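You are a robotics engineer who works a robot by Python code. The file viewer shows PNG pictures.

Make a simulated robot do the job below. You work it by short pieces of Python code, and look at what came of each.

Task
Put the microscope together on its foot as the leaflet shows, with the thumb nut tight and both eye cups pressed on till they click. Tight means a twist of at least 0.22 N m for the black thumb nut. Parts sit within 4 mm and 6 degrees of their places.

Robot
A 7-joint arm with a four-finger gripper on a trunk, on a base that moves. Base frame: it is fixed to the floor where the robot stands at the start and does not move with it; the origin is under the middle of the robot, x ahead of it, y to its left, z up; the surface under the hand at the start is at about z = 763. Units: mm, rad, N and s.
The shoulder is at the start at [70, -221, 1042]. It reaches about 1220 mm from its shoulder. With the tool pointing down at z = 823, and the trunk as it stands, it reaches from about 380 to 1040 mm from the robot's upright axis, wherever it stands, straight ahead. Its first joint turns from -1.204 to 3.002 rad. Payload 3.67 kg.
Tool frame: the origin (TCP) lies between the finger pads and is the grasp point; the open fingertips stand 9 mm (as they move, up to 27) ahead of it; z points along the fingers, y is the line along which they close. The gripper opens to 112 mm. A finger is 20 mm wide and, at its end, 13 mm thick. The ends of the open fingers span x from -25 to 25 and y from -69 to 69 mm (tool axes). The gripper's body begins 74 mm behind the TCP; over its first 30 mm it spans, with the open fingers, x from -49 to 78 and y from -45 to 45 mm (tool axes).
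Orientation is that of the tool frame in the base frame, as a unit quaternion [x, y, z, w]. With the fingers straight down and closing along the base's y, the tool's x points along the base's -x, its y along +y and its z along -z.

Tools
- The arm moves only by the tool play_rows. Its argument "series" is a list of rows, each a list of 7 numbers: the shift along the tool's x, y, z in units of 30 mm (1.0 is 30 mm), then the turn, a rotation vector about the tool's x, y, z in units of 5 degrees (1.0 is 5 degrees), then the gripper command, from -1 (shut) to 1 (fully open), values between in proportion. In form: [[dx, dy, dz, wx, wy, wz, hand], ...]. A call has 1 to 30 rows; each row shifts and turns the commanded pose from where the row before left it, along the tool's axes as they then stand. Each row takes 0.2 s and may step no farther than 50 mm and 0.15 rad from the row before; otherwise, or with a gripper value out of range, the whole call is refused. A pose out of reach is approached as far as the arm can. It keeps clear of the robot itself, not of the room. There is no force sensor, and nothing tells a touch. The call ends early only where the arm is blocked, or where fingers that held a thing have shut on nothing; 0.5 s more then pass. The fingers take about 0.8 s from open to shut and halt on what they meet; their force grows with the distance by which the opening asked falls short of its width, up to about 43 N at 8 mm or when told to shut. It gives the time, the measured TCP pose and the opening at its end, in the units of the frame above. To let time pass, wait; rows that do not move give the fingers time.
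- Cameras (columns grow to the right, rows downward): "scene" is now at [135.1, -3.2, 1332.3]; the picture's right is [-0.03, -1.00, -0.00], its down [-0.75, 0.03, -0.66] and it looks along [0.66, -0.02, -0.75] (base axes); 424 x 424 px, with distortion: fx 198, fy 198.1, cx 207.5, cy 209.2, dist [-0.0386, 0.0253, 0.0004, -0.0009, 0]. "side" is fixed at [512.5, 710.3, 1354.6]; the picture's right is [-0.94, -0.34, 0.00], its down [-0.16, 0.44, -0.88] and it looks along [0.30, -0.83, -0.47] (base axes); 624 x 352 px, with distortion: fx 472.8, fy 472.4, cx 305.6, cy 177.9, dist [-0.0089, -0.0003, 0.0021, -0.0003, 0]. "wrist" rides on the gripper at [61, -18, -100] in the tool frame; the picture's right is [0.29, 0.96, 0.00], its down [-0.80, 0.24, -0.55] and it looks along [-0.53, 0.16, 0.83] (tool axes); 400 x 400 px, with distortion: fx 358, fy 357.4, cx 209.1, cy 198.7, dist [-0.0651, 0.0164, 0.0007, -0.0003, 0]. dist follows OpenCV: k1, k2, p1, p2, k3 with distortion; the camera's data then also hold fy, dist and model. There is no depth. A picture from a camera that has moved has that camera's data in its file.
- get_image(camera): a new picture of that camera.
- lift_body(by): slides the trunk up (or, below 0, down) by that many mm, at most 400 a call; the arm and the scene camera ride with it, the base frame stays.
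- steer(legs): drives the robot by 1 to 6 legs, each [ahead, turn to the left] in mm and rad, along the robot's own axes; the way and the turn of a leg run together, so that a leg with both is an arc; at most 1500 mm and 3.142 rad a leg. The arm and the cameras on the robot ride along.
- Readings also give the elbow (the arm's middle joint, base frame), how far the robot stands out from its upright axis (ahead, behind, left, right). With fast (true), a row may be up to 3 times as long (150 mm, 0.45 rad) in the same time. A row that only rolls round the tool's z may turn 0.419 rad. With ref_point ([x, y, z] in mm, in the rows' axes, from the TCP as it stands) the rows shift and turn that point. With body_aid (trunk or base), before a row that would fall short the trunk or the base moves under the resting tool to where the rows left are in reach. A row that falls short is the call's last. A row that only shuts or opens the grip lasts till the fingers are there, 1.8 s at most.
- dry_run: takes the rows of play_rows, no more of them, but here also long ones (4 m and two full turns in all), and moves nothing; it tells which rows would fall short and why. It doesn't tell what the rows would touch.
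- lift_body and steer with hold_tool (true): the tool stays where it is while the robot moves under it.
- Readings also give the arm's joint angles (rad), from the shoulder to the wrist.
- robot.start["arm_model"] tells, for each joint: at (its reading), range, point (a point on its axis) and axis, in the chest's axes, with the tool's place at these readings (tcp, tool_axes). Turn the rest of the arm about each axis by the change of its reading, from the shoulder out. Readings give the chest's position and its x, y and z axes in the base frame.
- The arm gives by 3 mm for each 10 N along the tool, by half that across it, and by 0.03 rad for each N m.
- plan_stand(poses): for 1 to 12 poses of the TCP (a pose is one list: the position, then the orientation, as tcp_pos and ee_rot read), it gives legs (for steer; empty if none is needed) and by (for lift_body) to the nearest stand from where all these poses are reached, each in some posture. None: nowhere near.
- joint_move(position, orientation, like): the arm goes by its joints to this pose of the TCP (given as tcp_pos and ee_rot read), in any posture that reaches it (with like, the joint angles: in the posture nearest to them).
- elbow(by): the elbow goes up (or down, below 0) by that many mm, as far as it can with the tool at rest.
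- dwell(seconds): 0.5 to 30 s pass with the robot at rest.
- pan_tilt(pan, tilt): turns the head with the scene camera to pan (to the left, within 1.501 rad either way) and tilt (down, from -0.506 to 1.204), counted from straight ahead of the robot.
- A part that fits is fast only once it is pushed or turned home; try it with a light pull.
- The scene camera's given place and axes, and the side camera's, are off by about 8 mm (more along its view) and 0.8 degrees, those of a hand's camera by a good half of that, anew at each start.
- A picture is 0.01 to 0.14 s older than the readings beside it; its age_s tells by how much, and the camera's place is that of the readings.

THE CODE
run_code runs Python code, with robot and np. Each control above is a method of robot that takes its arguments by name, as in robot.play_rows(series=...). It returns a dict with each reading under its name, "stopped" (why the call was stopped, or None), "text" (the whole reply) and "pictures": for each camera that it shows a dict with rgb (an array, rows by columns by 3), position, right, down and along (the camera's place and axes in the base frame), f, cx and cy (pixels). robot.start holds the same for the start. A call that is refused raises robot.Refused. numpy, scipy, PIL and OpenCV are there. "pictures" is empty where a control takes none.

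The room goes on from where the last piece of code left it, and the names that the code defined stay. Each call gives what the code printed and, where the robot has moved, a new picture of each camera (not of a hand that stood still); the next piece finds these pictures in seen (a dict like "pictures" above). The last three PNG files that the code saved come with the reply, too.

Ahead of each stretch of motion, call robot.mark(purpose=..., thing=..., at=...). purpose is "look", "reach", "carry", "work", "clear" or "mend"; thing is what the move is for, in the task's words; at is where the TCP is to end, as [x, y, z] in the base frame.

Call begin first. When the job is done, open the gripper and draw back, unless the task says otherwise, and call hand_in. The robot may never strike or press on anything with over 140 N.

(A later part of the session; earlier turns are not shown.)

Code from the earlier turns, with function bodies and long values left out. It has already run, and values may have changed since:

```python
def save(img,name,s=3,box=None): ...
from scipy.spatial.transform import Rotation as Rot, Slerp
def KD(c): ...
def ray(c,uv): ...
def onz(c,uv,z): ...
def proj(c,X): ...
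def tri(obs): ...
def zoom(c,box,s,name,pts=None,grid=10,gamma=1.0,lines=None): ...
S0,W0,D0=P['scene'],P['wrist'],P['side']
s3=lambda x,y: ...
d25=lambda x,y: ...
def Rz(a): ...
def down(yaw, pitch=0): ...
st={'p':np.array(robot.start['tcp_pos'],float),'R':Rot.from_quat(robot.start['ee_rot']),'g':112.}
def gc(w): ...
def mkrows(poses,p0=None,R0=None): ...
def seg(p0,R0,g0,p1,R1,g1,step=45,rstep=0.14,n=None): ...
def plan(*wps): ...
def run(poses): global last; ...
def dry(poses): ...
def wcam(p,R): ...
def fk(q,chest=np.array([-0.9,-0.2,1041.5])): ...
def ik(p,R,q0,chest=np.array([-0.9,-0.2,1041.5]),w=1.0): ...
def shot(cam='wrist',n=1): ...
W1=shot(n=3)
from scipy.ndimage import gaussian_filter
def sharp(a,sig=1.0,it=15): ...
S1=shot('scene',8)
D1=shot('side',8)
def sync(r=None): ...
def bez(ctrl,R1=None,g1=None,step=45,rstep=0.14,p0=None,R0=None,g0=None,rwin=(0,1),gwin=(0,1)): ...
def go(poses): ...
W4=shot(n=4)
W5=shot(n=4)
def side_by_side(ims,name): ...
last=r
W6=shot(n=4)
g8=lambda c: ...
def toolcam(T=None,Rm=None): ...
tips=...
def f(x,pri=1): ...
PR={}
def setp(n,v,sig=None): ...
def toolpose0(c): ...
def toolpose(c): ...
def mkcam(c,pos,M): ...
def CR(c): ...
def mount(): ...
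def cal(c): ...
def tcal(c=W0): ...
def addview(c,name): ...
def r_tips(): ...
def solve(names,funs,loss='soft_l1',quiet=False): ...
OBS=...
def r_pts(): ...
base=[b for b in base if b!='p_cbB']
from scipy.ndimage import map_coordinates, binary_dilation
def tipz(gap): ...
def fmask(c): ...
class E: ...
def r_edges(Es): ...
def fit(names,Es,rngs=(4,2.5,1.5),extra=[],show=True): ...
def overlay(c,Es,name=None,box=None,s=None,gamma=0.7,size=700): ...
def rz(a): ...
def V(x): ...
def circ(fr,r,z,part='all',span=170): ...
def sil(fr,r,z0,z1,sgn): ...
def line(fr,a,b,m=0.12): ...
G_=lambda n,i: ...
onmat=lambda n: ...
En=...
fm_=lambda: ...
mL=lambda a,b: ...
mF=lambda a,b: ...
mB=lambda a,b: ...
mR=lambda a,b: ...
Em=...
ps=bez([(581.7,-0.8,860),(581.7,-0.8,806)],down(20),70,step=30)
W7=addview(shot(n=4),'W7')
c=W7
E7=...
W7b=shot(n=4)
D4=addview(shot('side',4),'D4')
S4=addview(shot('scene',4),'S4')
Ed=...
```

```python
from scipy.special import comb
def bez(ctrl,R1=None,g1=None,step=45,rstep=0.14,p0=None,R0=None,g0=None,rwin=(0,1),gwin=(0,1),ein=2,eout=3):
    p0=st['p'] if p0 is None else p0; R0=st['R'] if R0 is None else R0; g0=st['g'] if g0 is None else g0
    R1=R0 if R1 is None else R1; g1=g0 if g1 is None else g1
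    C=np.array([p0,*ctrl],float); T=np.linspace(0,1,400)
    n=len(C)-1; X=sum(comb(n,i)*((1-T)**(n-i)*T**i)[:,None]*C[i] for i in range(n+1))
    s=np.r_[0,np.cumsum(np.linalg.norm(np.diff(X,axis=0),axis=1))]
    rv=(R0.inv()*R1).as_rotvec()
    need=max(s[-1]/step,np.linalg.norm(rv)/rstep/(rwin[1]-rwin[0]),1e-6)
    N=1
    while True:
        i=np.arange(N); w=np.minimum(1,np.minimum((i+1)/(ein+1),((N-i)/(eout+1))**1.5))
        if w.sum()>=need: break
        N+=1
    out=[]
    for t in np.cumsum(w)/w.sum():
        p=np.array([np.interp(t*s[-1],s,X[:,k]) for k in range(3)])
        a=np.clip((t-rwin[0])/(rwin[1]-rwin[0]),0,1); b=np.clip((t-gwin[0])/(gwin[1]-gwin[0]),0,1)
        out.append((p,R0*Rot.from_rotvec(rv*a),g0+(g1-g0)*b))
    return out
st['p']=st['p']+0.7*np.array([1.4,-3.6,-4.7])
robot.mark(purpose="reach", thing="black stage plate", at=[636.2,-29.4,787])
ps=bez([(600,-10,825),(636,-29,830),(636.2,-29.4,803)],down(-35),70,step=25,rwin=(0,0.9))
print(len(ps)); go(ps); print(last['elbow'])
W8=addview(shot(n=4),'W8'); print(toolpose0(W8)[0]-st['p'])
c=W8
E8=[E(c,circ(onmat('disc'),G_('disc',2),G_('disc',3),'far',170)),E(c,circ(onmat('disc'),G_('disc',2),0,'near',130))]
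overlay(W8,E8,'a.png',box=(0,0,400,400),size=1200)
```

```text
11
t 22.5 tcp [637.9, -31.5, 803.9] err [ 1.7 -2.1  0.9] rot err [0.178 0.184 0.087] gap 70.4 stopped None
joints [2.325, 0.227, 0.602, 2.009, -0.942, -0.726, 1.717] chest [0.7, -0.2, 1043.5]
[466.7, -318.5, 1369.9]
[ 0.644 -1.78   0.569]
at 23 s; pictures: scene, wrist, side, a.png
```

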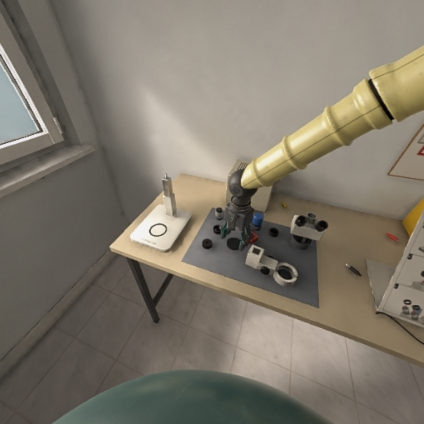

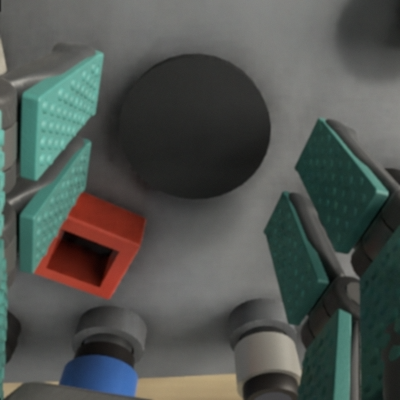

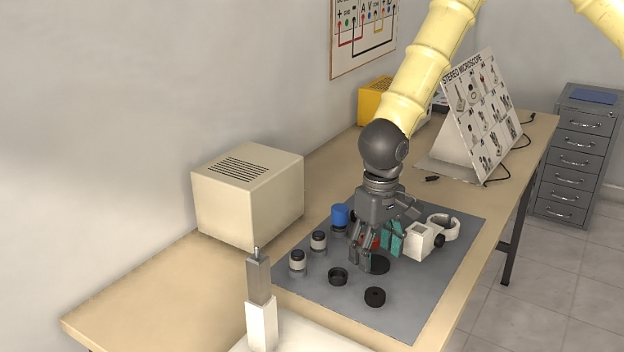

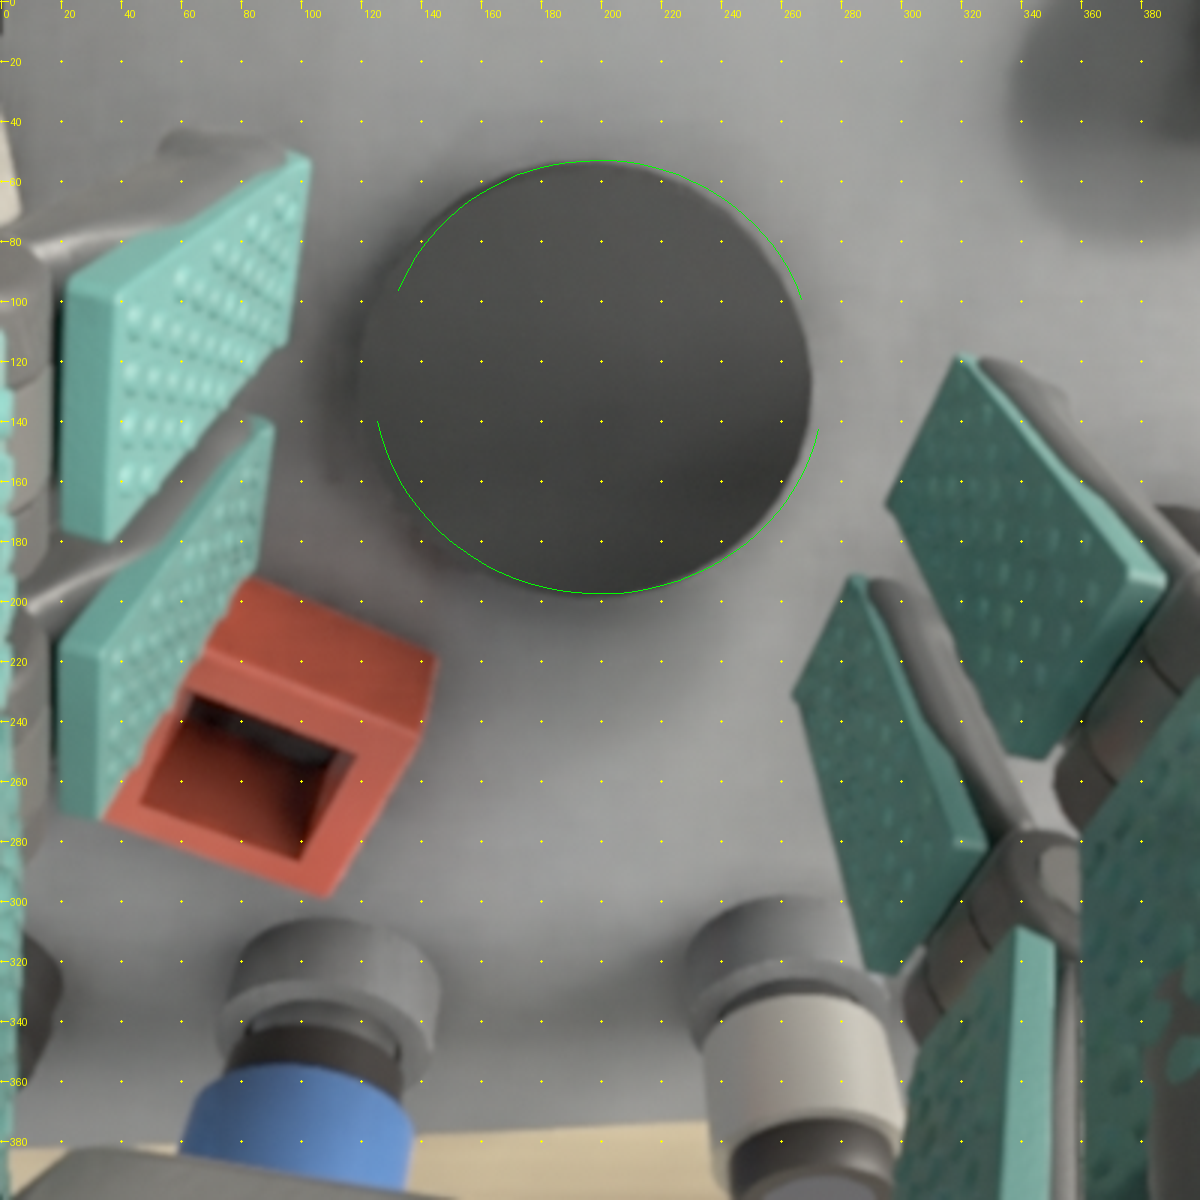

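```python
def boxedges(fr,lo,hi,c,skip=(),n=12,m=0.15,**kw):
    # visible edges of a box (lo, hi callables) from view c
    o,M=fr(); v=M.T@(cal(c)['position']-o); L=np.array(V(lo),float);H=np.array(V(hi),float); out=[]
    vis=lambda ax,s:(v[ax]>H[ax]) if s else (v[ax]<L[ax])
    for ax in range(3):
        a1,a2=[k for k in range(3) if k!=ax]
        for s1 in (0,1):
            for s2 in (0,1):
                if not(vis(a1,s1) or vis(a2,s2)): continue
                tag='xyz'[a1]+'-+'[s1]+'xyz'[a2]+'-+'[s2]
                if any(k in tag for k in skip): continue
                def end(e,ax=ax,a1=a1,a2=a2,s1=s1,s2=s2):
                    def f():
                        B=[V(lo),V(hi)];p=[0,0,0];p[ax]=B[e][ax];p[a1]=B[s1][a1];p[a2]=B[s2][a2];return p
                    return f
                out.append(E(c,line(fr,end(0),end(1),m),n,tag=tag,**kw))
    return out
def square(fr,h,z,c,n=12,which=range(4),m=0.15,**kw):
    S=[(1,-1),(1,1),(-1,1),(-1,-1),(1,-1)]  # edges: +x,+y,-x,-y
    return [E(c,line(fr,(lambda a=S[i]:(a[0]*V(h),a[1]*V(h),V(z))),(lambda a=S[i+1]:(a[0]*V(h),a[1]*V(h),V(z))),m),n,**kw) for i in which]
setp('col',[670,-89.5,44,19,21,11.5])
fcol=lambda:(np.array([PR['col'][0],PR['col'][1],PR['matz'][0]]),rz(PR['col'][2]))
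def Ecol(c,fr=fcol,**kw):
    return boxedges(fr,lambda:(-PR['col'][3],-PR['col'][3],0),lambda:(PR['col'][3],PR['col'][3],PR['col'][4]),c,**kw)+square(fr,G_('col',5),G_('col',4),c)
Ec=sum([Ecol(c) for c in (W0,W1,W4,W8,D1)],[])
fit(['col'],Ec,(3,2)); fit(['v_W8'],E8+[e for e in Ec if e.c is W8],(5,2))
def Ecup(c,n):
    fr=onmat(n)
    return [E(c,circ(fr,G_('cupd',0),G_('cupd',1),'far',170),16),E(c,circ(fr,G_('cupd',2),0,'near',130),16)]
p=onz(cal(W5),(134,264),776); setp('cupA',p[:2]); p=onz(cal(W4),(169,211.5),776); setp('cupB',p[:2]); setp('cupd',[17,17,16])
Eu=sum([Ecup(c,'cupA') for c in (W0,W5,W6,W7,D1)]+[Ecup(c,'cupB') for c in (W0,W1,W4,D1)],[])
fit(['cupA','cupB','cupd'],Eu,(4,2))
tips[70.4]=[(103.7,52.5),(95,114),(91.7,141.3),(85.3,188.5),(318.3,117.3),(294,167.3),(282.7,191),(263,231.3)]
setp('tipz',[19.5,17.3,9,22.8],[5,5,0.4,5])
GE=Ed+E8+En+E7[2:]+Em+Ec+Eu
GN=['matz','mat','disc','nut','col','cupA','cupB','cupd','v_W6','v_W7','v_W8','tipz','tipg']+base
import time;t0=time.time()
fit(GN,GE,(2,),[r_pts,r_tips]);print(time.time()-t0)
p,R=toolpose(W8); print('tool',p,'disc bottom in tool',R.inv().apply(onmat('disc')()[0]-p))
side_by_side([overlay(c,GE,size=700) for c in (W8,W7)],'a.png')
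```

```text
n 638 rms 1.07
  col [670.181 -89.209  43.086  18.719  21.721  11.44 ] +- [0.06 0.05 0.2  0.04 0.08 0.06]
n 108 rms 1.8
  v_W8 [ 0.257  1.115  0.132  0.106  0.061 -0.28 ] +- [0.1  0.1  0.14 0.1  0.11 0.09]
n 288 rms 0.81
  cupA [696.446  37.057] +- [0.15 0.1 ]
  cupB [ 711.879 -180.522] +- [0.17 0.15]
  cupd [18.714 18.039 16.721] +- [0.14 0.18 0.13]
n 1424 rms 0.82
  matz [759.405] +- [0.79]
  mat [537.311 150.553 -13.607 311.813 442.115] +- [0.52 0.57 0.08 0.58 0.69]
  disc [635.51  -29.939  28.19    7.825] +- [0.45 0.35 0.11 0.23]
  nut [617.129  69.273  17.425  19.051] +- [0.46 0.45 0.13 0.33]
  col [669.486 -89.406  43.535  18.701  20.837  11.679] +- [0.5  0.37 0.22 0.05 0.17 0.06]
  cupA [695.704  36.792] +- [0.55 0.43]
  cupB [ 711.049 -180.933] +- [0.6  0.44]
  cupd [18.758 17.475 17.071] +- [0.15 0.24 0.15]
  v_W6 [ 0.013  0.045  0.237 -0.005 -0.108  0.112] +- [0.4  0.41 0.46 0.11 0.1  0.1 ]
  v_W7 [ 0.071 -0.857  0.507  0.022 -0.006  0.164] +- [0.36 0.35 0.41 0.11 0.1  0.09]
  v_W8 [ 0.234  0.705 -0.502  0.149  0.07  -0.149] +- [0.35 0.38 0.42 0.11 0.11 0.11]
  tipz [19.579 17.273  8.951 22.997] +- [0.44 0.43 0.39 0.46]
  tipg [ 0.001 24.859  5.152] +- [0.2  0.12 0.06]
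  mount [-6.898  4.84  10.695 -0.899  0.366 -0.171] +- [0.28 0.23 0.55 0.09 0.08 0.05]
  side [ 2.329  0.486 -5.274 -0.181 -0.444  0.354] +- [2.02 2.01 1.91 0.11 0.12 0.1 ]
  scene [ 2.654 -3.859  9.032  0.474 -0.255 -1.113] +- [6.38 6.31 2.93 0.48 0.47 0.23]
  v_W0 [ 0.076  0.285  0.08  -0.037 -0.034 -0.008] +- [0.52 0.5  0.51 0.08 0.09 0.08]
  v_W1 [ 0.159  0.145 -0.423  0.014  0.022 -0.219] +- [0.49 0.5  0.49 0.08 0.08 0.08]
  v_W4 [-0.487  0.13   0.292  0.044  0.092 -0.045] +- [0.4  0.42 0.37 0.09 0.09 0.08]
  v_W5 [-0.072 -0.447 -0.196  0.106 -0.141  0.112] +- [0.36 0.39 0.41 0.1  0.09 0.08]
16.653096675872803
tool [637.077 -30.475 803.068] disc bottom in tool [ 1.293 -0.53  43.672]
at 23 s; pictures: a.png
```

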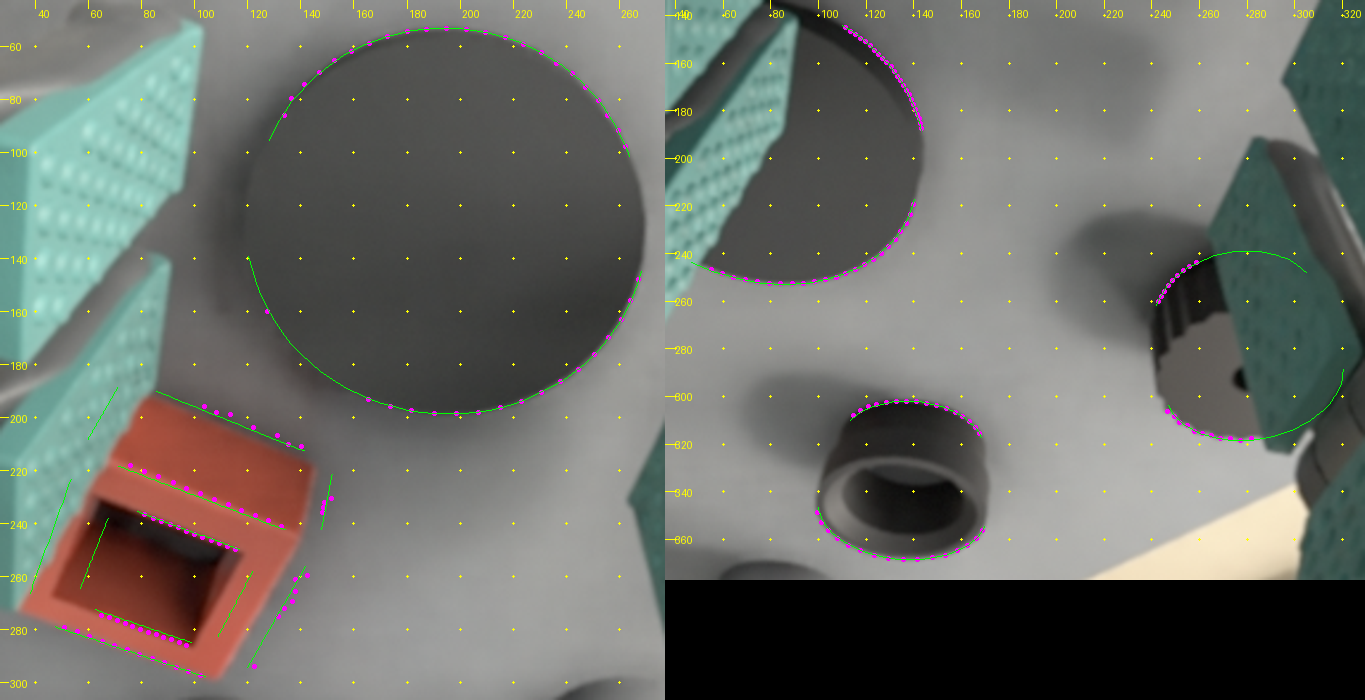

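```python
D5=addview(shot('side',4),'D5')
side_by_side([zoom(c,(345,220,390,260),10,None) for c in (D1,D4,D5)],'b.png')
setp('blue',PR['p_blue'][:2]);setp('ep1',PR['p_ep1'][:2]);setp('ep2',PR['p_ep2'][:2])
Et=[E(W8,circ(onmat('blue'),18,0,'near')),E(W8,circ(onmat('blue'),18,28,'near')),E(W8,circ(onmat('ep2'),17,0,'near')),E(W8,circ(onmat('ep2'),16,18,'near')),E(W8,mB(60,250))]
overlay(W8,Et+Ec,'a.png',box=(0,170,340,400),size=1300)
```

```text
at 23 s; pictures: b.png, a.png
```

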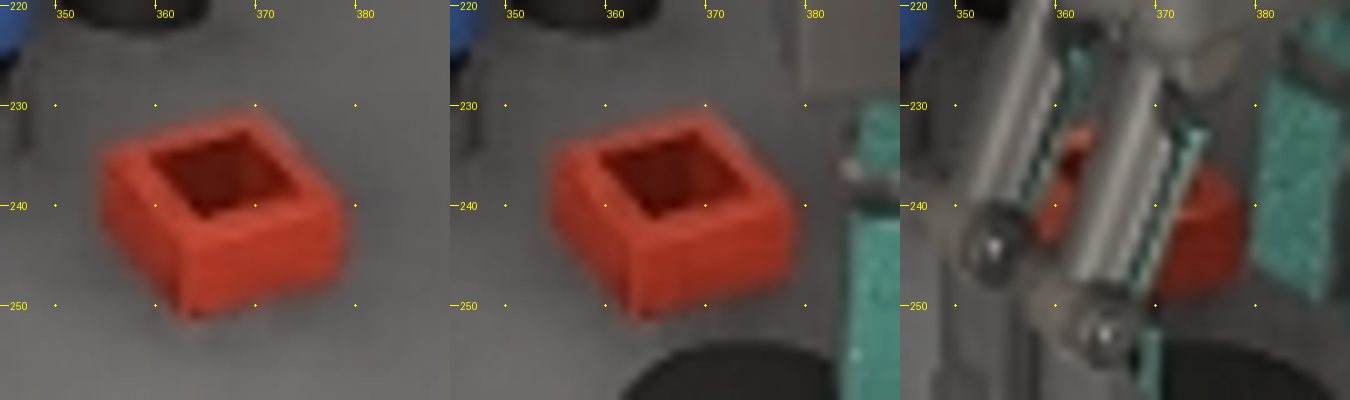

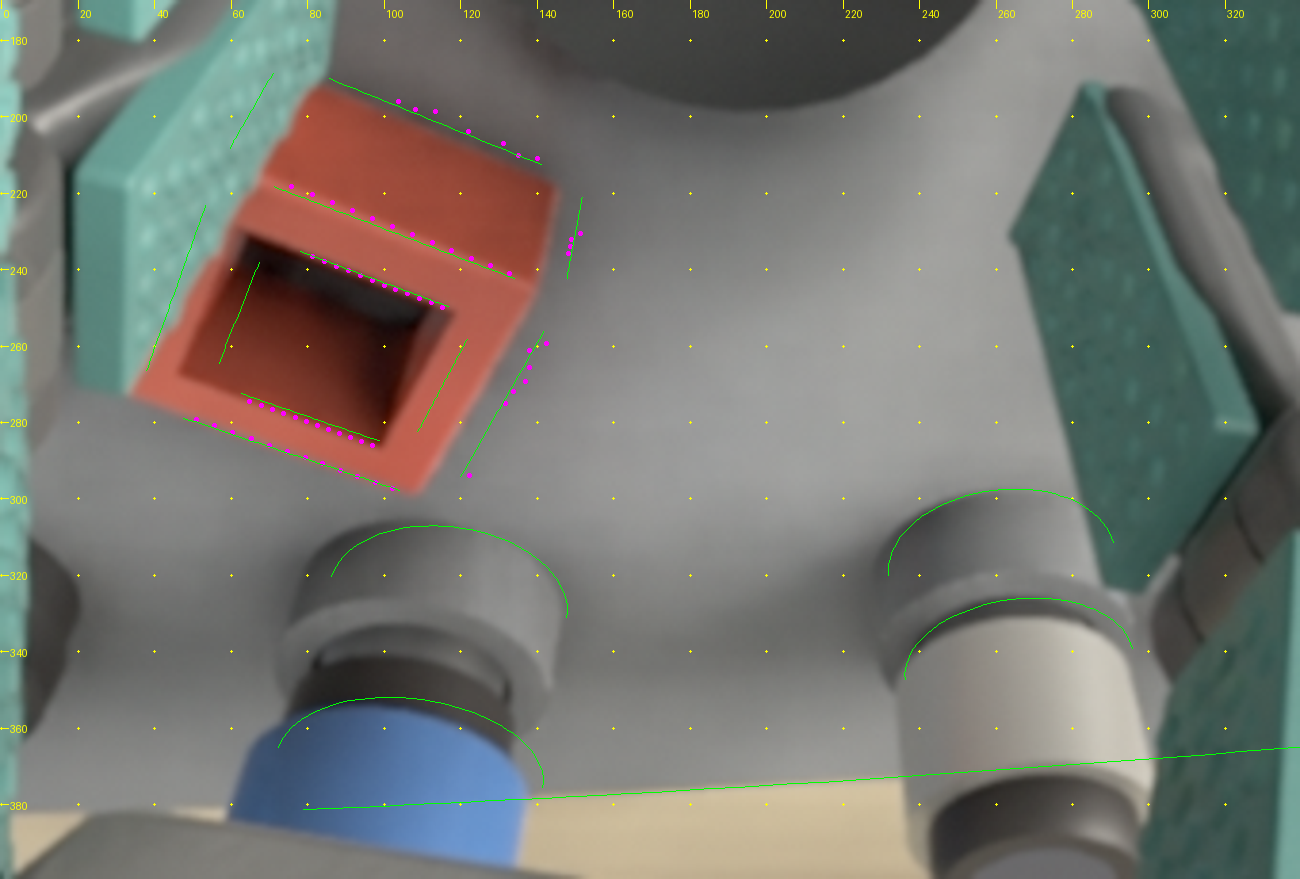

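```python
for k,uv in dict(riR=(118.7,251),riB=(99.7,286.7),riL=(45.7,267.7),riT=(63.7,230.5),roB=(108.7,299.5),roR=(139,245)).items(): OBS[k].append((W8,uv))
Ec=sum([Ecol(c,minmag=3) for c in (W0,W1,W4,W8,D1)],[])
Em.append(E(W8,mB(115,175)))
GE0=Ed+E8+En+E7[2:]+Em+Eu
fit(GN,GE0,(2,),[r_pts,r_tips],show=False)
GE=GE0+Ec
fit(GN,GE,(2,),[r_pts,r_tips]); print(np.std(r_pts()),np.std(r_tips()))
p,R=toolpose(W8); print('tool',p,'disc bottom in tool',R.inv().apply(onmat('disc')()[0]-p))
side_by_side([overlay(c,GE,size=700) for c in (W8,W7)],'a.png')
```

```text
code18:51: RuntimeWarning: invalid value encountered in sqrt
  sd=np.sqrt(np.diag(np.linalg.pinv(s.jac.T@s.jac)))
n 1423 rms 0.77
  matz [761.256] +- [0.78]
  mat [537.391 148.395 -13.722 310.336 440.52 ] +- [0.52 0.57 0.08 0.58 0.69]
  disc [634.958 -30.004  27.949   7.63 ] +- [0.44 0.34 0.11 0.23]
  nut [616.488  67.919  17.39   18.563] +- [0.46 0.44 0.12 0.33]
  col [668.257 -91.165  43.275  18.372  19.999  11.796] +- [0.51 0.37 0.23 0.05 0.13 0.06]
  cupA [694.355  35.518] +- [0.55 0.42]
  cupB [ 709.285 -182.277] +- [0.61 0.43]
  cupd [18.614 17.247 16.959] +- [0.14 0.23 0.14]
  v_W6 [ 0.164  0.053  0.081  0.004 -0.068  0.068] +- [0.4  0.4  0.45 0.11 0.1  0.1 ]
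  v_W7 [ 0.69  -0.626  0.47  -0.07  -0.021  0.102] +- [0.36 0.35 0.41 0.11 0.1  0.09]
  v_W8 [ 0.251  0.778 -0.268 -0.131 -0.031  0.184] +- [0.35 0.37 0.41 0.1  0.08 0.11]
  tipz [19.574 17.265  8.908 23.025] +- [0.44 0.43 0.39 0.46]
  tipg [ 0.062 24.92   5.161] +- [0.2  0.12 0.06]
  mount [-6.74   5.343 10.474 -0.682  0.346 -0.107] +- [0.28 0.22 0.56 0.08 0.08 0.05]
  side [ 1.512  4.746  1.729  0.114 -0.238  0.406] +- [2.   2.   1.91 0.11 0.12 0.1 ]
  scene [ 1.287 -3.84  10.762  0.458 -0.031 -1.137] +- [6.42 6.31 2.94 0.48 0.48 0.24]
  v_W0 [-0.441 -0.169  0.656  0.01   0.066 -0.076] +- [0.52 0.5  0.51 0.08 0.08 0.08]
  v_W1 [ 0.025  0.31  -0.59   0.059  0.06  -0.153] +- [0.49 0.5  0.49 0.08 0.08 0.08]
  v_W4 [-0.79   0.115  0.035  0.017  0.084 -0.047] +- [0.4  0.42 0.37 0.08 0.08 0.08]
  v_W5 [ 0.092 -0.464 -0.371  0.137 -0.089  0.02 ] +- [0.36 0.39 0.41 0.1  0.09 0.08]
0.6516941228236666 0.7360574172530274
tool [637.095 -30.402 803.301] disc bottom in tool [ 1.875 -0.83  42.051]
at 23 s; pictures: a.png
```

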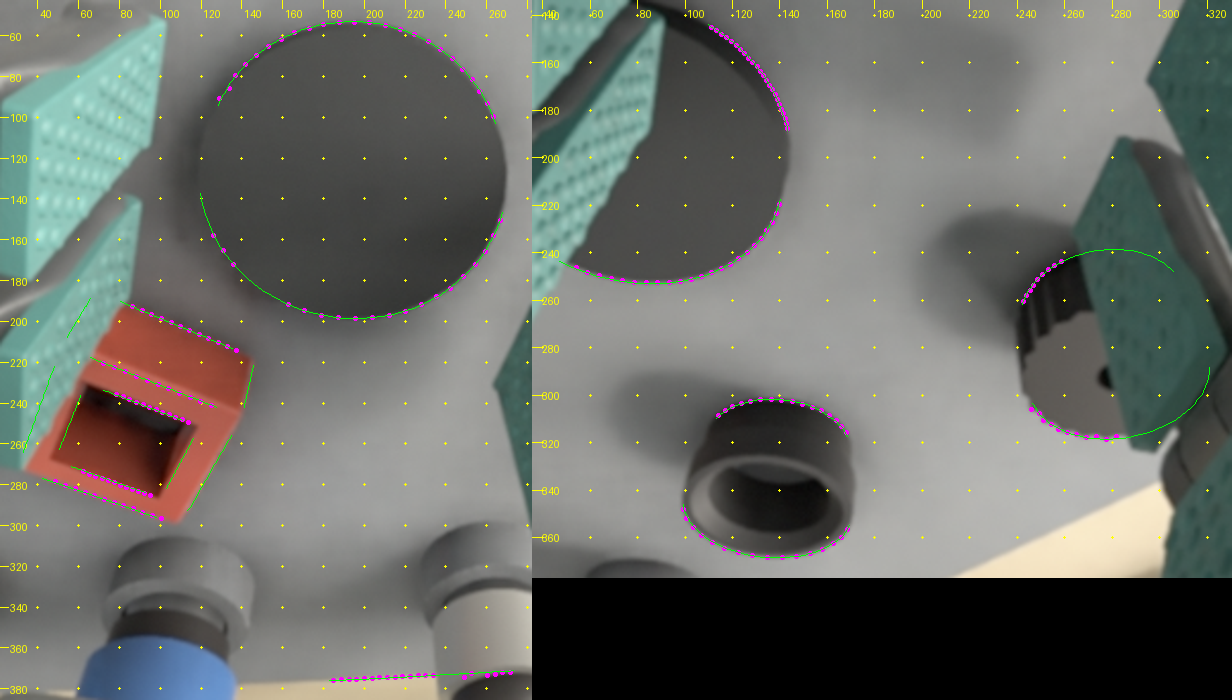

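```python
setp('disc2',PR['disc'][:2])
E8=[E(W8,circ(onmat('disc2'),G_('disc',2),G_('disc',3),'far',170)),E(W8,circ(onmat('disc2'),G_('disc',2),0,'near',130))]
Em[-1]=E(W8,mB(150,190))
fit(['v_W8','disc2'],E8+[e for e in Ec+Em if e.c is W8],(6,3))
GE=Ed+E8+En+E7[2:]+Em+Eu+Ec; GN.append('disc2')
fit(GN,GE,(2.5,),[r_pts,r_tips]); print(np.std(r_pts()),np.std(r_tips()))
p,R=toolpose(W8); print('tool',p,'disc bottom in tool',R.inv().apply(onmat('disc2')()[0]-p))
side_by_side([overlay(c,GE,size=700) for c in (W8,W7)],'a.png')
side_by_side([overlay(c,Ec,size=380) for c in (W0,W1,W4,D1)],'b.png')
```

```text
n 174 rms 1.39
  v_W8 [ 1.126  0.64  -0.379  0.15  -0.047  0.07 ] +- [0.16 0.14 0.15 0.1  0.05 0.11]
  disc2 [635.825 -29.934] +- [0.16 0.12]
n 1467 rms 0.88
  matz [761.78] +- [0.79]
  mat [536.859 148.374 -13.664 309.786 440.128] +- [0.52 0.58 0.09 0.58 0.7 ]
  disc [634.264 -29.559  27.801   7.622] +- [0.47 0.38 0.11 0.23]
  nut [615.939  68.159  17.352  18.551] +- [0.46 0.44 0.13 0.33]
  col [667.827 -90.785  43.347  18.436  19.597  11.812] +- [0.49 0.36 0.21 0.05 0.14 0.05]
  cupA [693.648  35.873] +- [0.56 0.42]
  cupB [ 708.859 -181.81 ] +- [0.6  0.43]
  cupd [18.605 17.084 16.991] +- [0.14 0.23 0.15]
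  v_W6 [ 0.054  0.127  0.165  0.011 -0.072  0.078] +- [0.4  0.4  0.45 0.11 0.1  0.1 ]
  v_W7 [ 0.319 -0.305  0.684 -0.036 -0.044  0.114] +- [0.38 0.38 0.41 0.11 0.1  0.1 ]
  v_W8 [ 0.891  0.892 -0.483  0.09  -0.116  0.048] +- [0.38 0.4  0.41 0.11 0.09 0.11]
  tipz [19.576 17.264  8.916 23.011] +- [0.44 0.43 0.39 0.46]
  tipg [ 0.044 24.89   5.156] +- [0.2  0.12 0.06]
  mount [-6.856  4.957 10.552 -0.84   0.377 -0.167] +- [0.27 0.22 0.56 0.08 0.08 0.05]
  side [ 2.886  5.134  2.032  0.131 -0.302  0.36 ] +- [2.06 2.04 1.93 0.11 0.12 0.1 ]
  scene [ 1.166 -3.827 10.682  0.446 -0.048 -1.166] +- [6.43 6.32 2.95 0.48 0.48 0.24]
  v_W0 [-0.457 -0.373  0.468 -0.061  0.097 -0.062] +- [0.52 0.5  0.51 0.08 0.08 0.08]
  v_W1 [ 0.063  0.137 -0.722 -0.01   0.065 -0.152] +- [0.49 0.5  0.49 0.08 0.08 0.08]
  v_W4 [-0.8   -0.016  0.105 -0.038  0.058  0.007] +- [0.4  0.42 0.37 0.09 0.08 0.08]
  v_W5 [-0.075 -0.463 -0.203  0.137 -0.097  0.04 ] +- [0.36 0.39 0.41 0.1  0.09 0.08]
  disc2 [635.411 -29.613] +- [0.47 0.37]
0.6143420761971027 0.7270470936002121
tool [637.735 -30.288 803.086] disc bottom in tool [ 2.145 -0.882 41.312]
at 23 s; pictures: a.png, b.png
```

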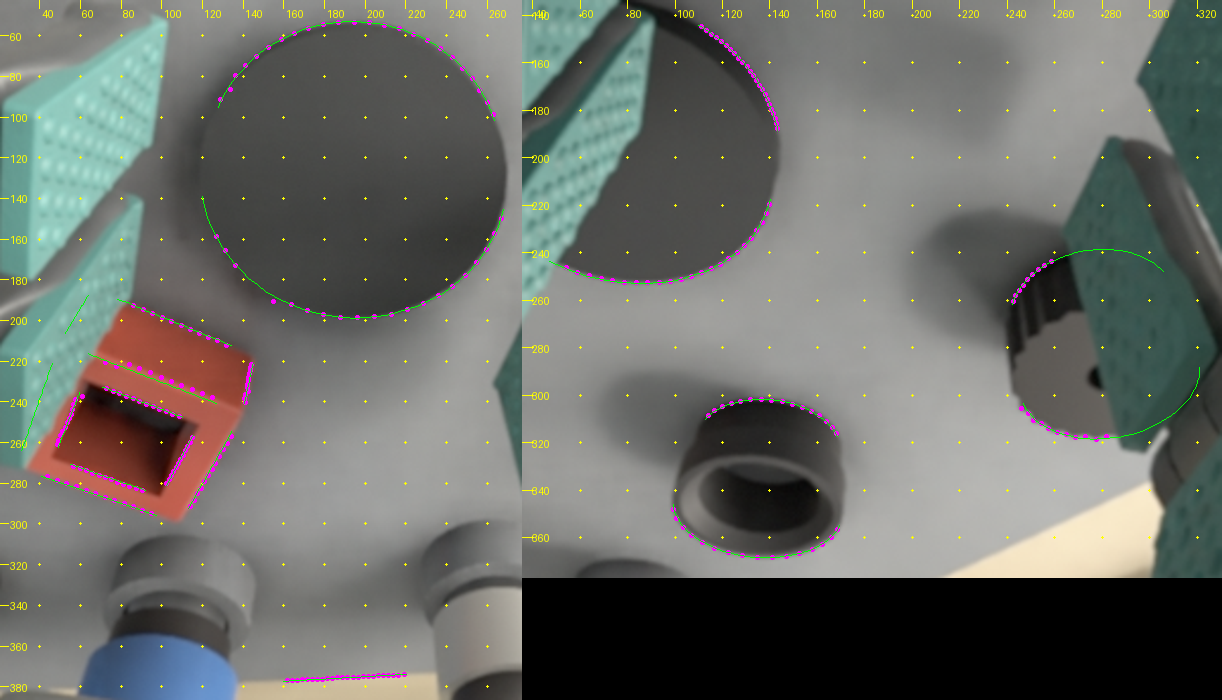

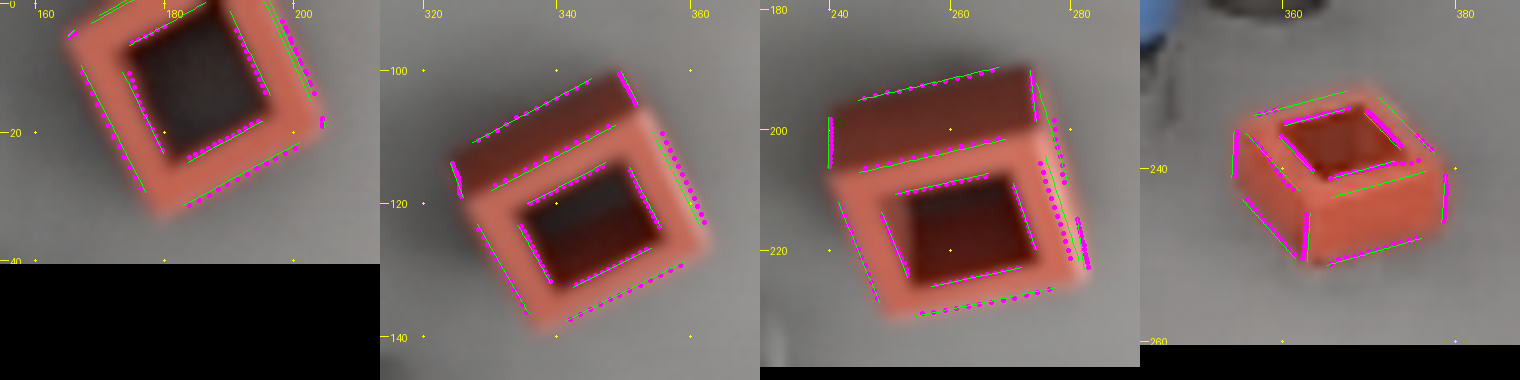

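```python
def rel(d): return st['p']+st['R'].apply(d)
def grip(g): return [(st['p'].copy(),st['R'],g)]
def chain(ps,ctrl,R1=None,g1=None,**kw):
    p,R,g=ps[-1]; return ps+bez(ctrl,R1,g1,p0=p,R0=R,g0=g,**kw)
def thengrip(ps,g): return ps+[(ps[-1][0].copy(),ps[-1][1],g)]
def look(name,n=4):
    c=addview(shot(n=n),name); globals()[name]=c; print(name,'est-cmd',toolpose0(c)[0]-st['p'],'elbow',last['elbow']); return c
ps=bez([rel([2,-0.85,13.7])],None,66,step=8,ein=0,eout=1)
go(thengrip(ps,51)); look('W9')
save(W9['rgb'],'a.png',3)
D6=addview(shot('side',4),'D6'); zoom(D6,(330,220,420,290),12,'b.png')
```

```text
t 24.3 tcp [635.6, -30.1, 790.8] err [ 1.526 -1.151  1.5  ] rot err [ 0.04  -0.253  0.087] gap 54.7 stopped None
joints [2.316, 0.208, 0.585, 2.014, -0.958, -0.689, 1.735] chest [0.3, -0.0, 1043.5]
W9 est-cmd [ 1.419 -0.754  1.186] elbow [468.0, -309.8, 1367.8]
at 24 s; pictures: scene, wrist, side, a.png, b.png
```

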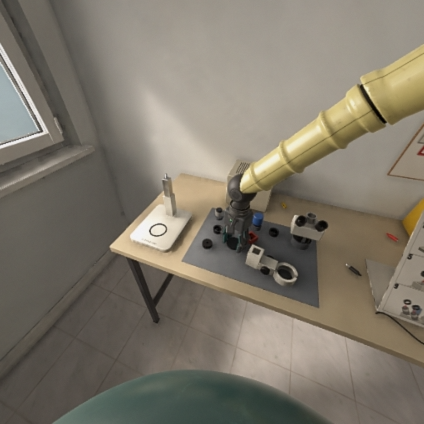

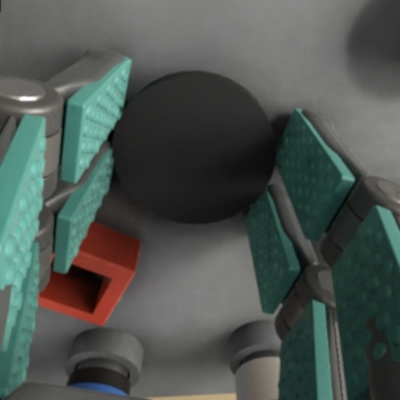

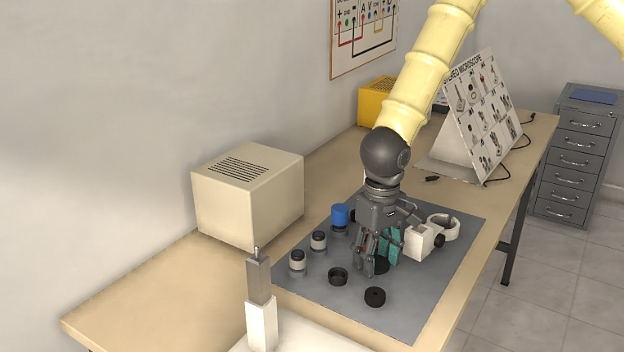

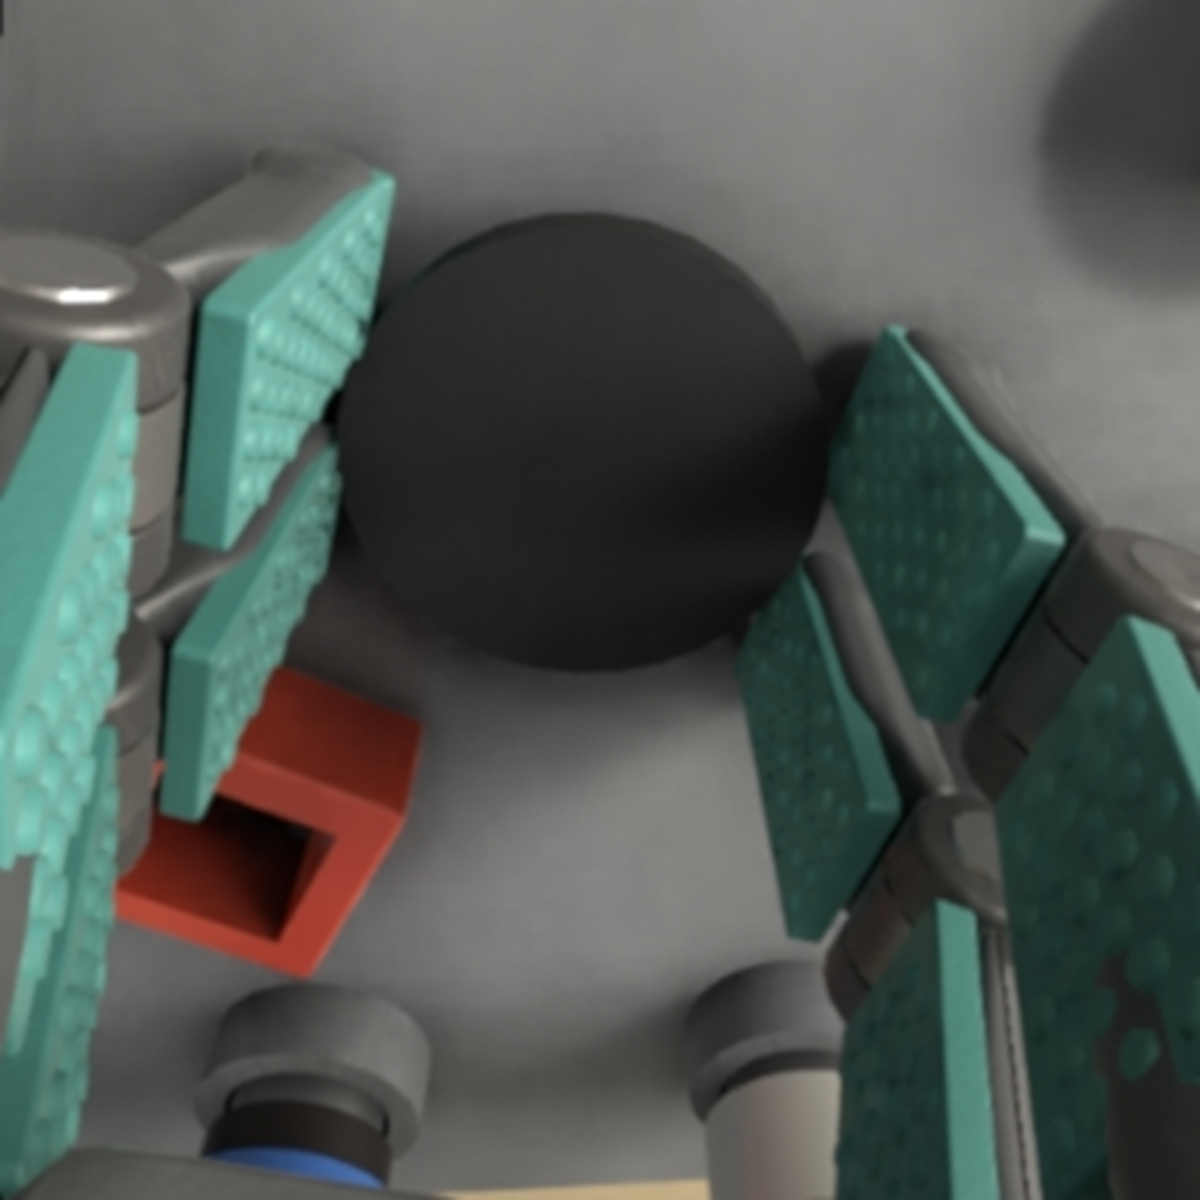

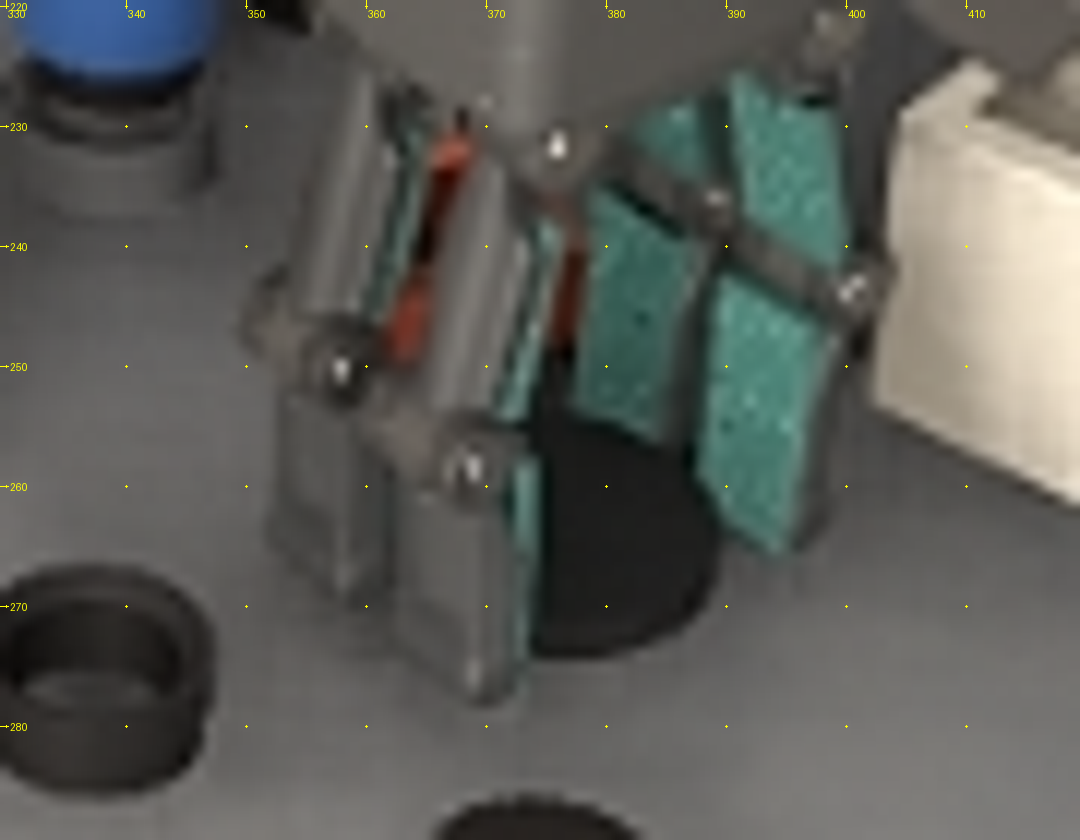

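```python
FL=np.diag([-1.,1,-1])
def inhand(c,n):
    # PR[n]=[x,y,z,(yaw),(rx,ry)]: part's bottom centre in tool axes; part z = -tool z
    def fr():
        p,R=toolpose(c); h=PR[n]; M=R.as_matrix(); L=FL@rz(h[3] if len(h)>3 else 0)
        if len(h)>4: L=Rot.from_rotvec(np.radians([h[4],h[5],0])).as_matrix()@L
        return p+M@h[:3],M@L
    return fr
setp('hdisc',[0,0,29])
def Ehd(c): return [E(c,circ(inhand(c,'hdisc'),27.9,7.7,'far',120)),E(c,circ(inhand(c,'hdisc'),27.9,0,'near',120))]
Eh=Ehd(W9); fit(['hdisc'],Eh)
s6=lambda x,y:(110+x/6-.5,150+y/6-.5)
cS,cD=cal(S1),cal(D1)
print('stud',PR['p_stud'])
print('shoulder front-left',tri([(cS,s6(316,278)),(cD,(262.5,308))]))
print('shoulder front-right',tri([(cS,s6(363,282)),(cD,(275.5,296.3))]))
print('col base FR',tri([(cS,s6(380,396)),(cal(W5),(274,365.5))]))
print('col base BR',tri([(cS,s6(398,365)),(cal(W5),(249,377))]))
print('ring',onz(cS,s6(288,477),779))
```

```text
n 39 rms 0.3
  hdisc [-0.518 -0.116 28.2  ] +- [0.07 0.08 0.16]
stud [752.62  240.718 965.239]
shoulder front-left (array([739.462, 258.657, 874.127]), [1.4, 1.4])
shoulder front-right (array([734.583, 227.45 , 874.377]), [1.9, 1.9])
col base FR (array([729.295, 223.307, 782.908]), [0.2, 0.2])
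col base BR (array([765.273, 220.213, 780.087]), [0.1, 0.1])
ring [649.616 263.136 779.   ]
at 24 s; pictures: none, as the robot has not moved
```

```python
robot.mark(purpose="carry", thing="black stage plate to the ring on the foot", at=[649,263,809])
ps=bez([(634,-29,900),(645,200,920),(648,263,868)],down(-30),None,step=42)
go(ps); look('W10'); S5=addview(shot('scene',4),'S5')
zoom(W10,(0,0,400,400),3.3,'a.png',grid=20)
```

```text
t 27.1 tcp [652.5, 262.8, 870.3] err [ 4.5 -0.2  2.3] rot err [ 0.251  0.051 -0.018] gap 54.7 stopped None
joints [2.243, -0.154, 0.894, 1.574, -0.728, -0.963, 1.728] chest [0.6, 0.1, 1042.9]
W10 est-cmd [ 4.037 -0.721  1.917] elbow [484.0, -114.8, 1341.6]
at 27 s; pictures: scene, wrist, side, a.png
```

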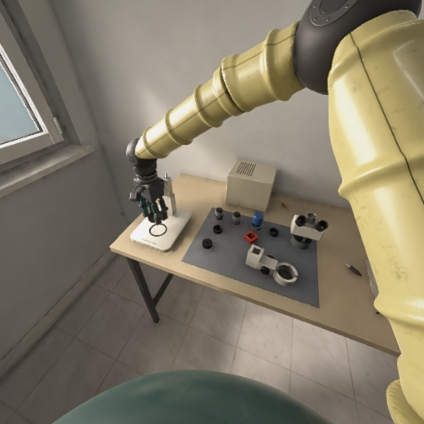

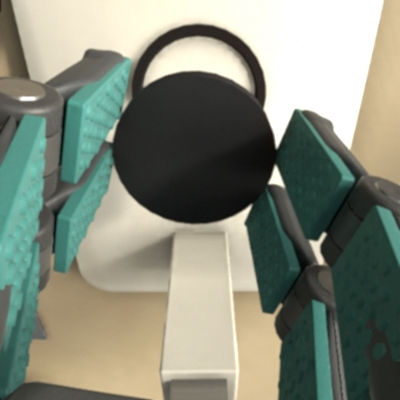

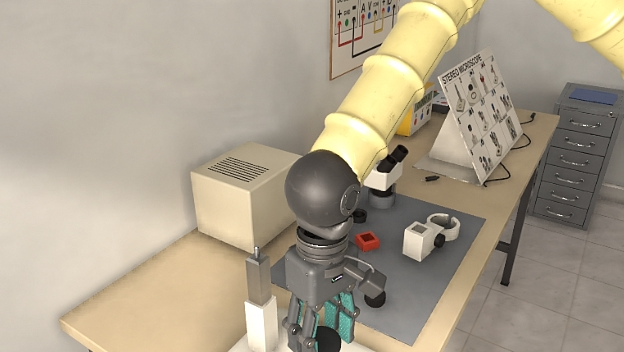

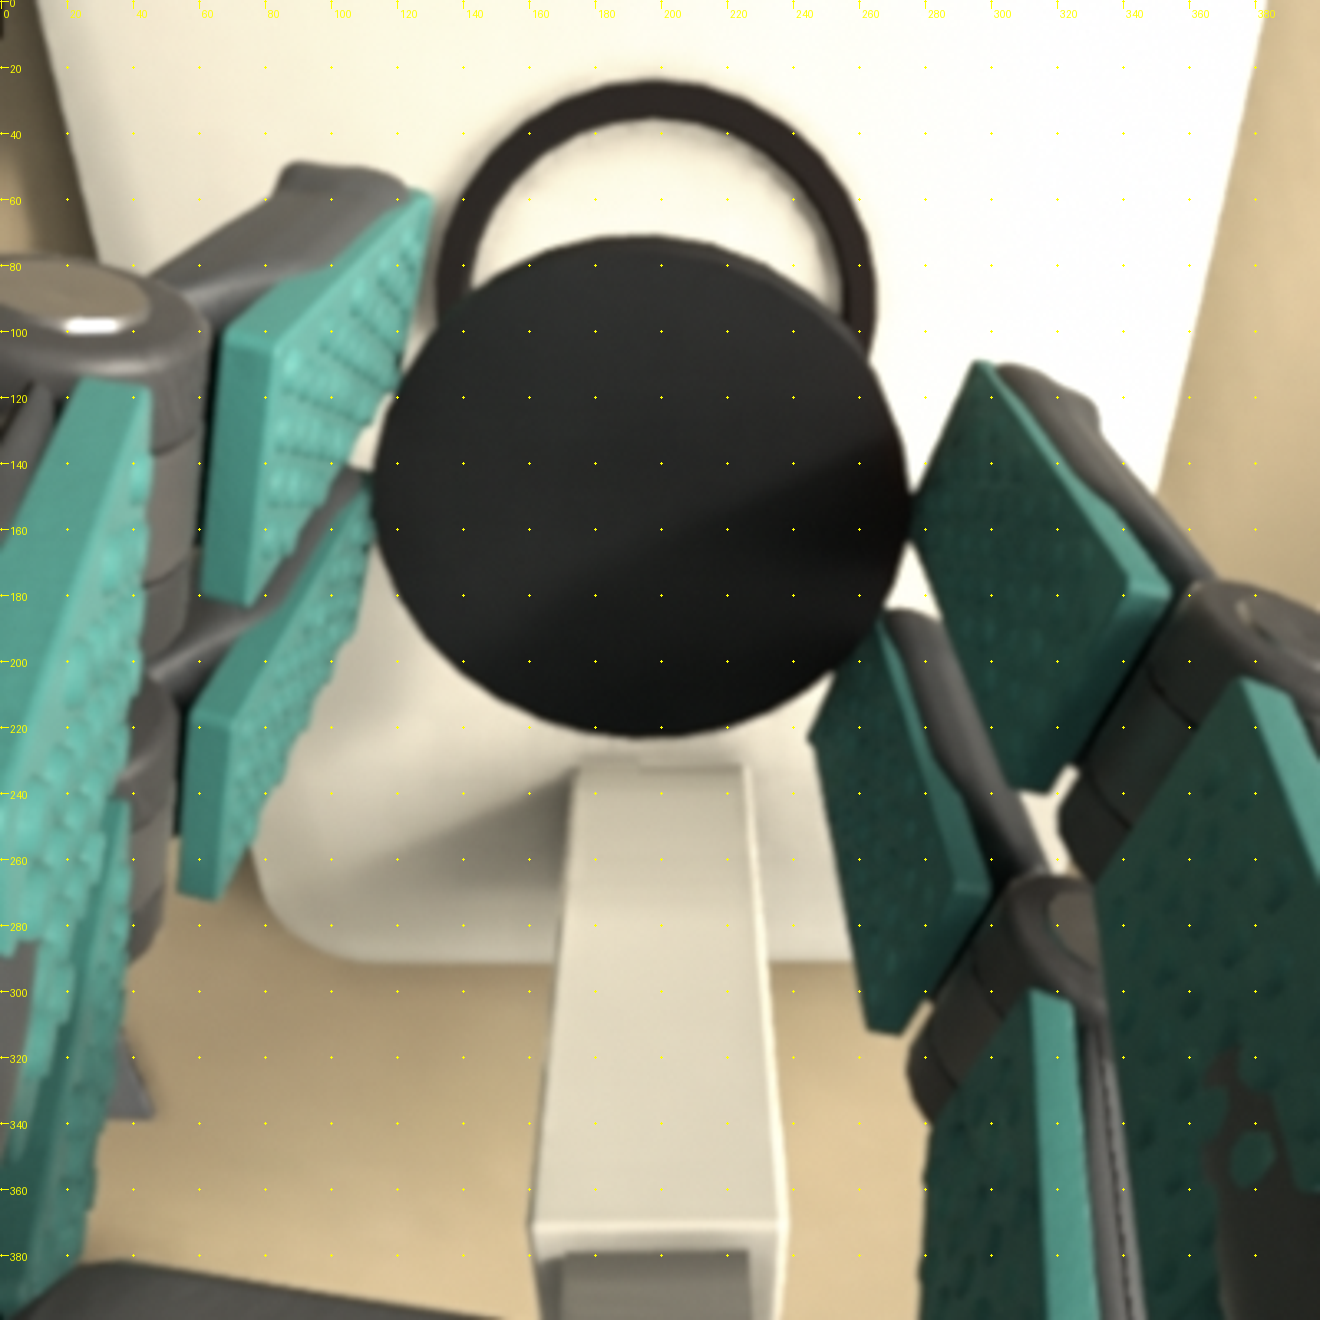

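```python
setp('foot',[752.6,240.7,-13.3]); setp('fd',[781,90,45,103,29.5,35,3,195],[20,20,20,20,5,5,1.5,20]); setp('cd',[15.5,874,11.3,944,3,965])
ff=lambda:(np.array([PR['foot'][0],PR['foot'][1],0]),rz(PR['foot'][2]))
fring=lambda:(ff()[0]+ff()[1]@np.array([-PR['fd'][3],0,PR['fd'][0]]),ff()[1])
fd=lambda i:PR['fd'][i]; cd=lambda i:PR['cd'][i]
c=cal(W10)
for uv,z in [((12,2),781),((28,75),781),((383,2),781),((351,143),781),((130,291),781),((250,291),781),((197,35.5),784),((197,23.5),781),((173.5,232),781),((227,231.5),781),((160,371),874),((238.5,371),874)]:
    print(uv,ff()[1].T@(onz(c,uv,z)-ff()[0]))
OBS['matBL'].append((W10,(46.5,338.5))); base.append('v_W10')
def Ecolumn(c,low=True,up=True,skipl=(),skipu=()):
    out=[]
    if low: out+=boxedges(ff,lambda:(-cd(0),-cd(0),fd(0)),lambda:(cd(0),cd(0),cd(1)),c,skip=skipl,n=16)
    if up: out+=boxedges(ff,lambda:(-cd(2),-cd(2),cd(1)),lambda:(cd(2),cd(2),cd(3)),c,skip=skipu,n=16)
    return out
fside=lambda s,a,b:line(ff,lambda:(a,s*fd(1),fd(0)),lambda:(b,s*fd(1),fd(0)),0)
fback=lambda a,b:line(ff,lambda:(fd(2),a,fd(0)),lambda:(fd(2),b,fd(0)),0)
def Ering(c,span=150): return [E(c,circ(fring,G_('fd',4),G_('fd',6),'near',span)),E(c,circ(fring,G_('fd',5),0,'near',span))]
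Ef=Ecolumn(W10,skipl=('x+','y-z+','y+z+'),skipu=('x+','z+'))+Ecolumn(D1,skipl=('x+z+','y-z+','z-'))+Ecolumn(W5,up=False,skipl=('z+',))+Ering(W10)+[E(W10,fside(-1,-150,-118)),E(W10,fside(1,-150,-80)),E(W10,fback(-60,-28)),E(W10,fback(28,40))]+[E(S1,circ(fring,G_('fd',5),0,'near',170),pol=0,sig=1.5),E(S1,circ(fring,G_('fd',5),G_('fd',6),'far',170),sig=1.5)]
side_by_side([overlay(c,Ef,size=800) for c in (W10,D1)]+[overlay(S1,Ef,size=300)],'a.png')
```

```text
(12, 2) [-146.965  -83.527  781.   ]
(28, 75) [-114.686  -84.516  781.   ]
(383, 2) [-146.844   82.694  781.   ]
(351, 143) [-76.979  82.405 781.   ]
(130, 291) [ 38.063 -52.491 781.   ]
(250, 291) [ 39.579  34.085 781.   ]
(197, 35.5) [-132.107   -1.441  784.   ]
(197, 23.5) [-136.819   -1.397  781.   ]
(173.5, 232) [-15.908 -18.241 781.   ]
(227, 231.5) [-15.857  15.707 781.   ]
(160, 371) [-14.837 -18.313 874.   ]
(238.5, 371) [-13.872  15.102 874.   ]
at 27 s; pictures: a.png
```

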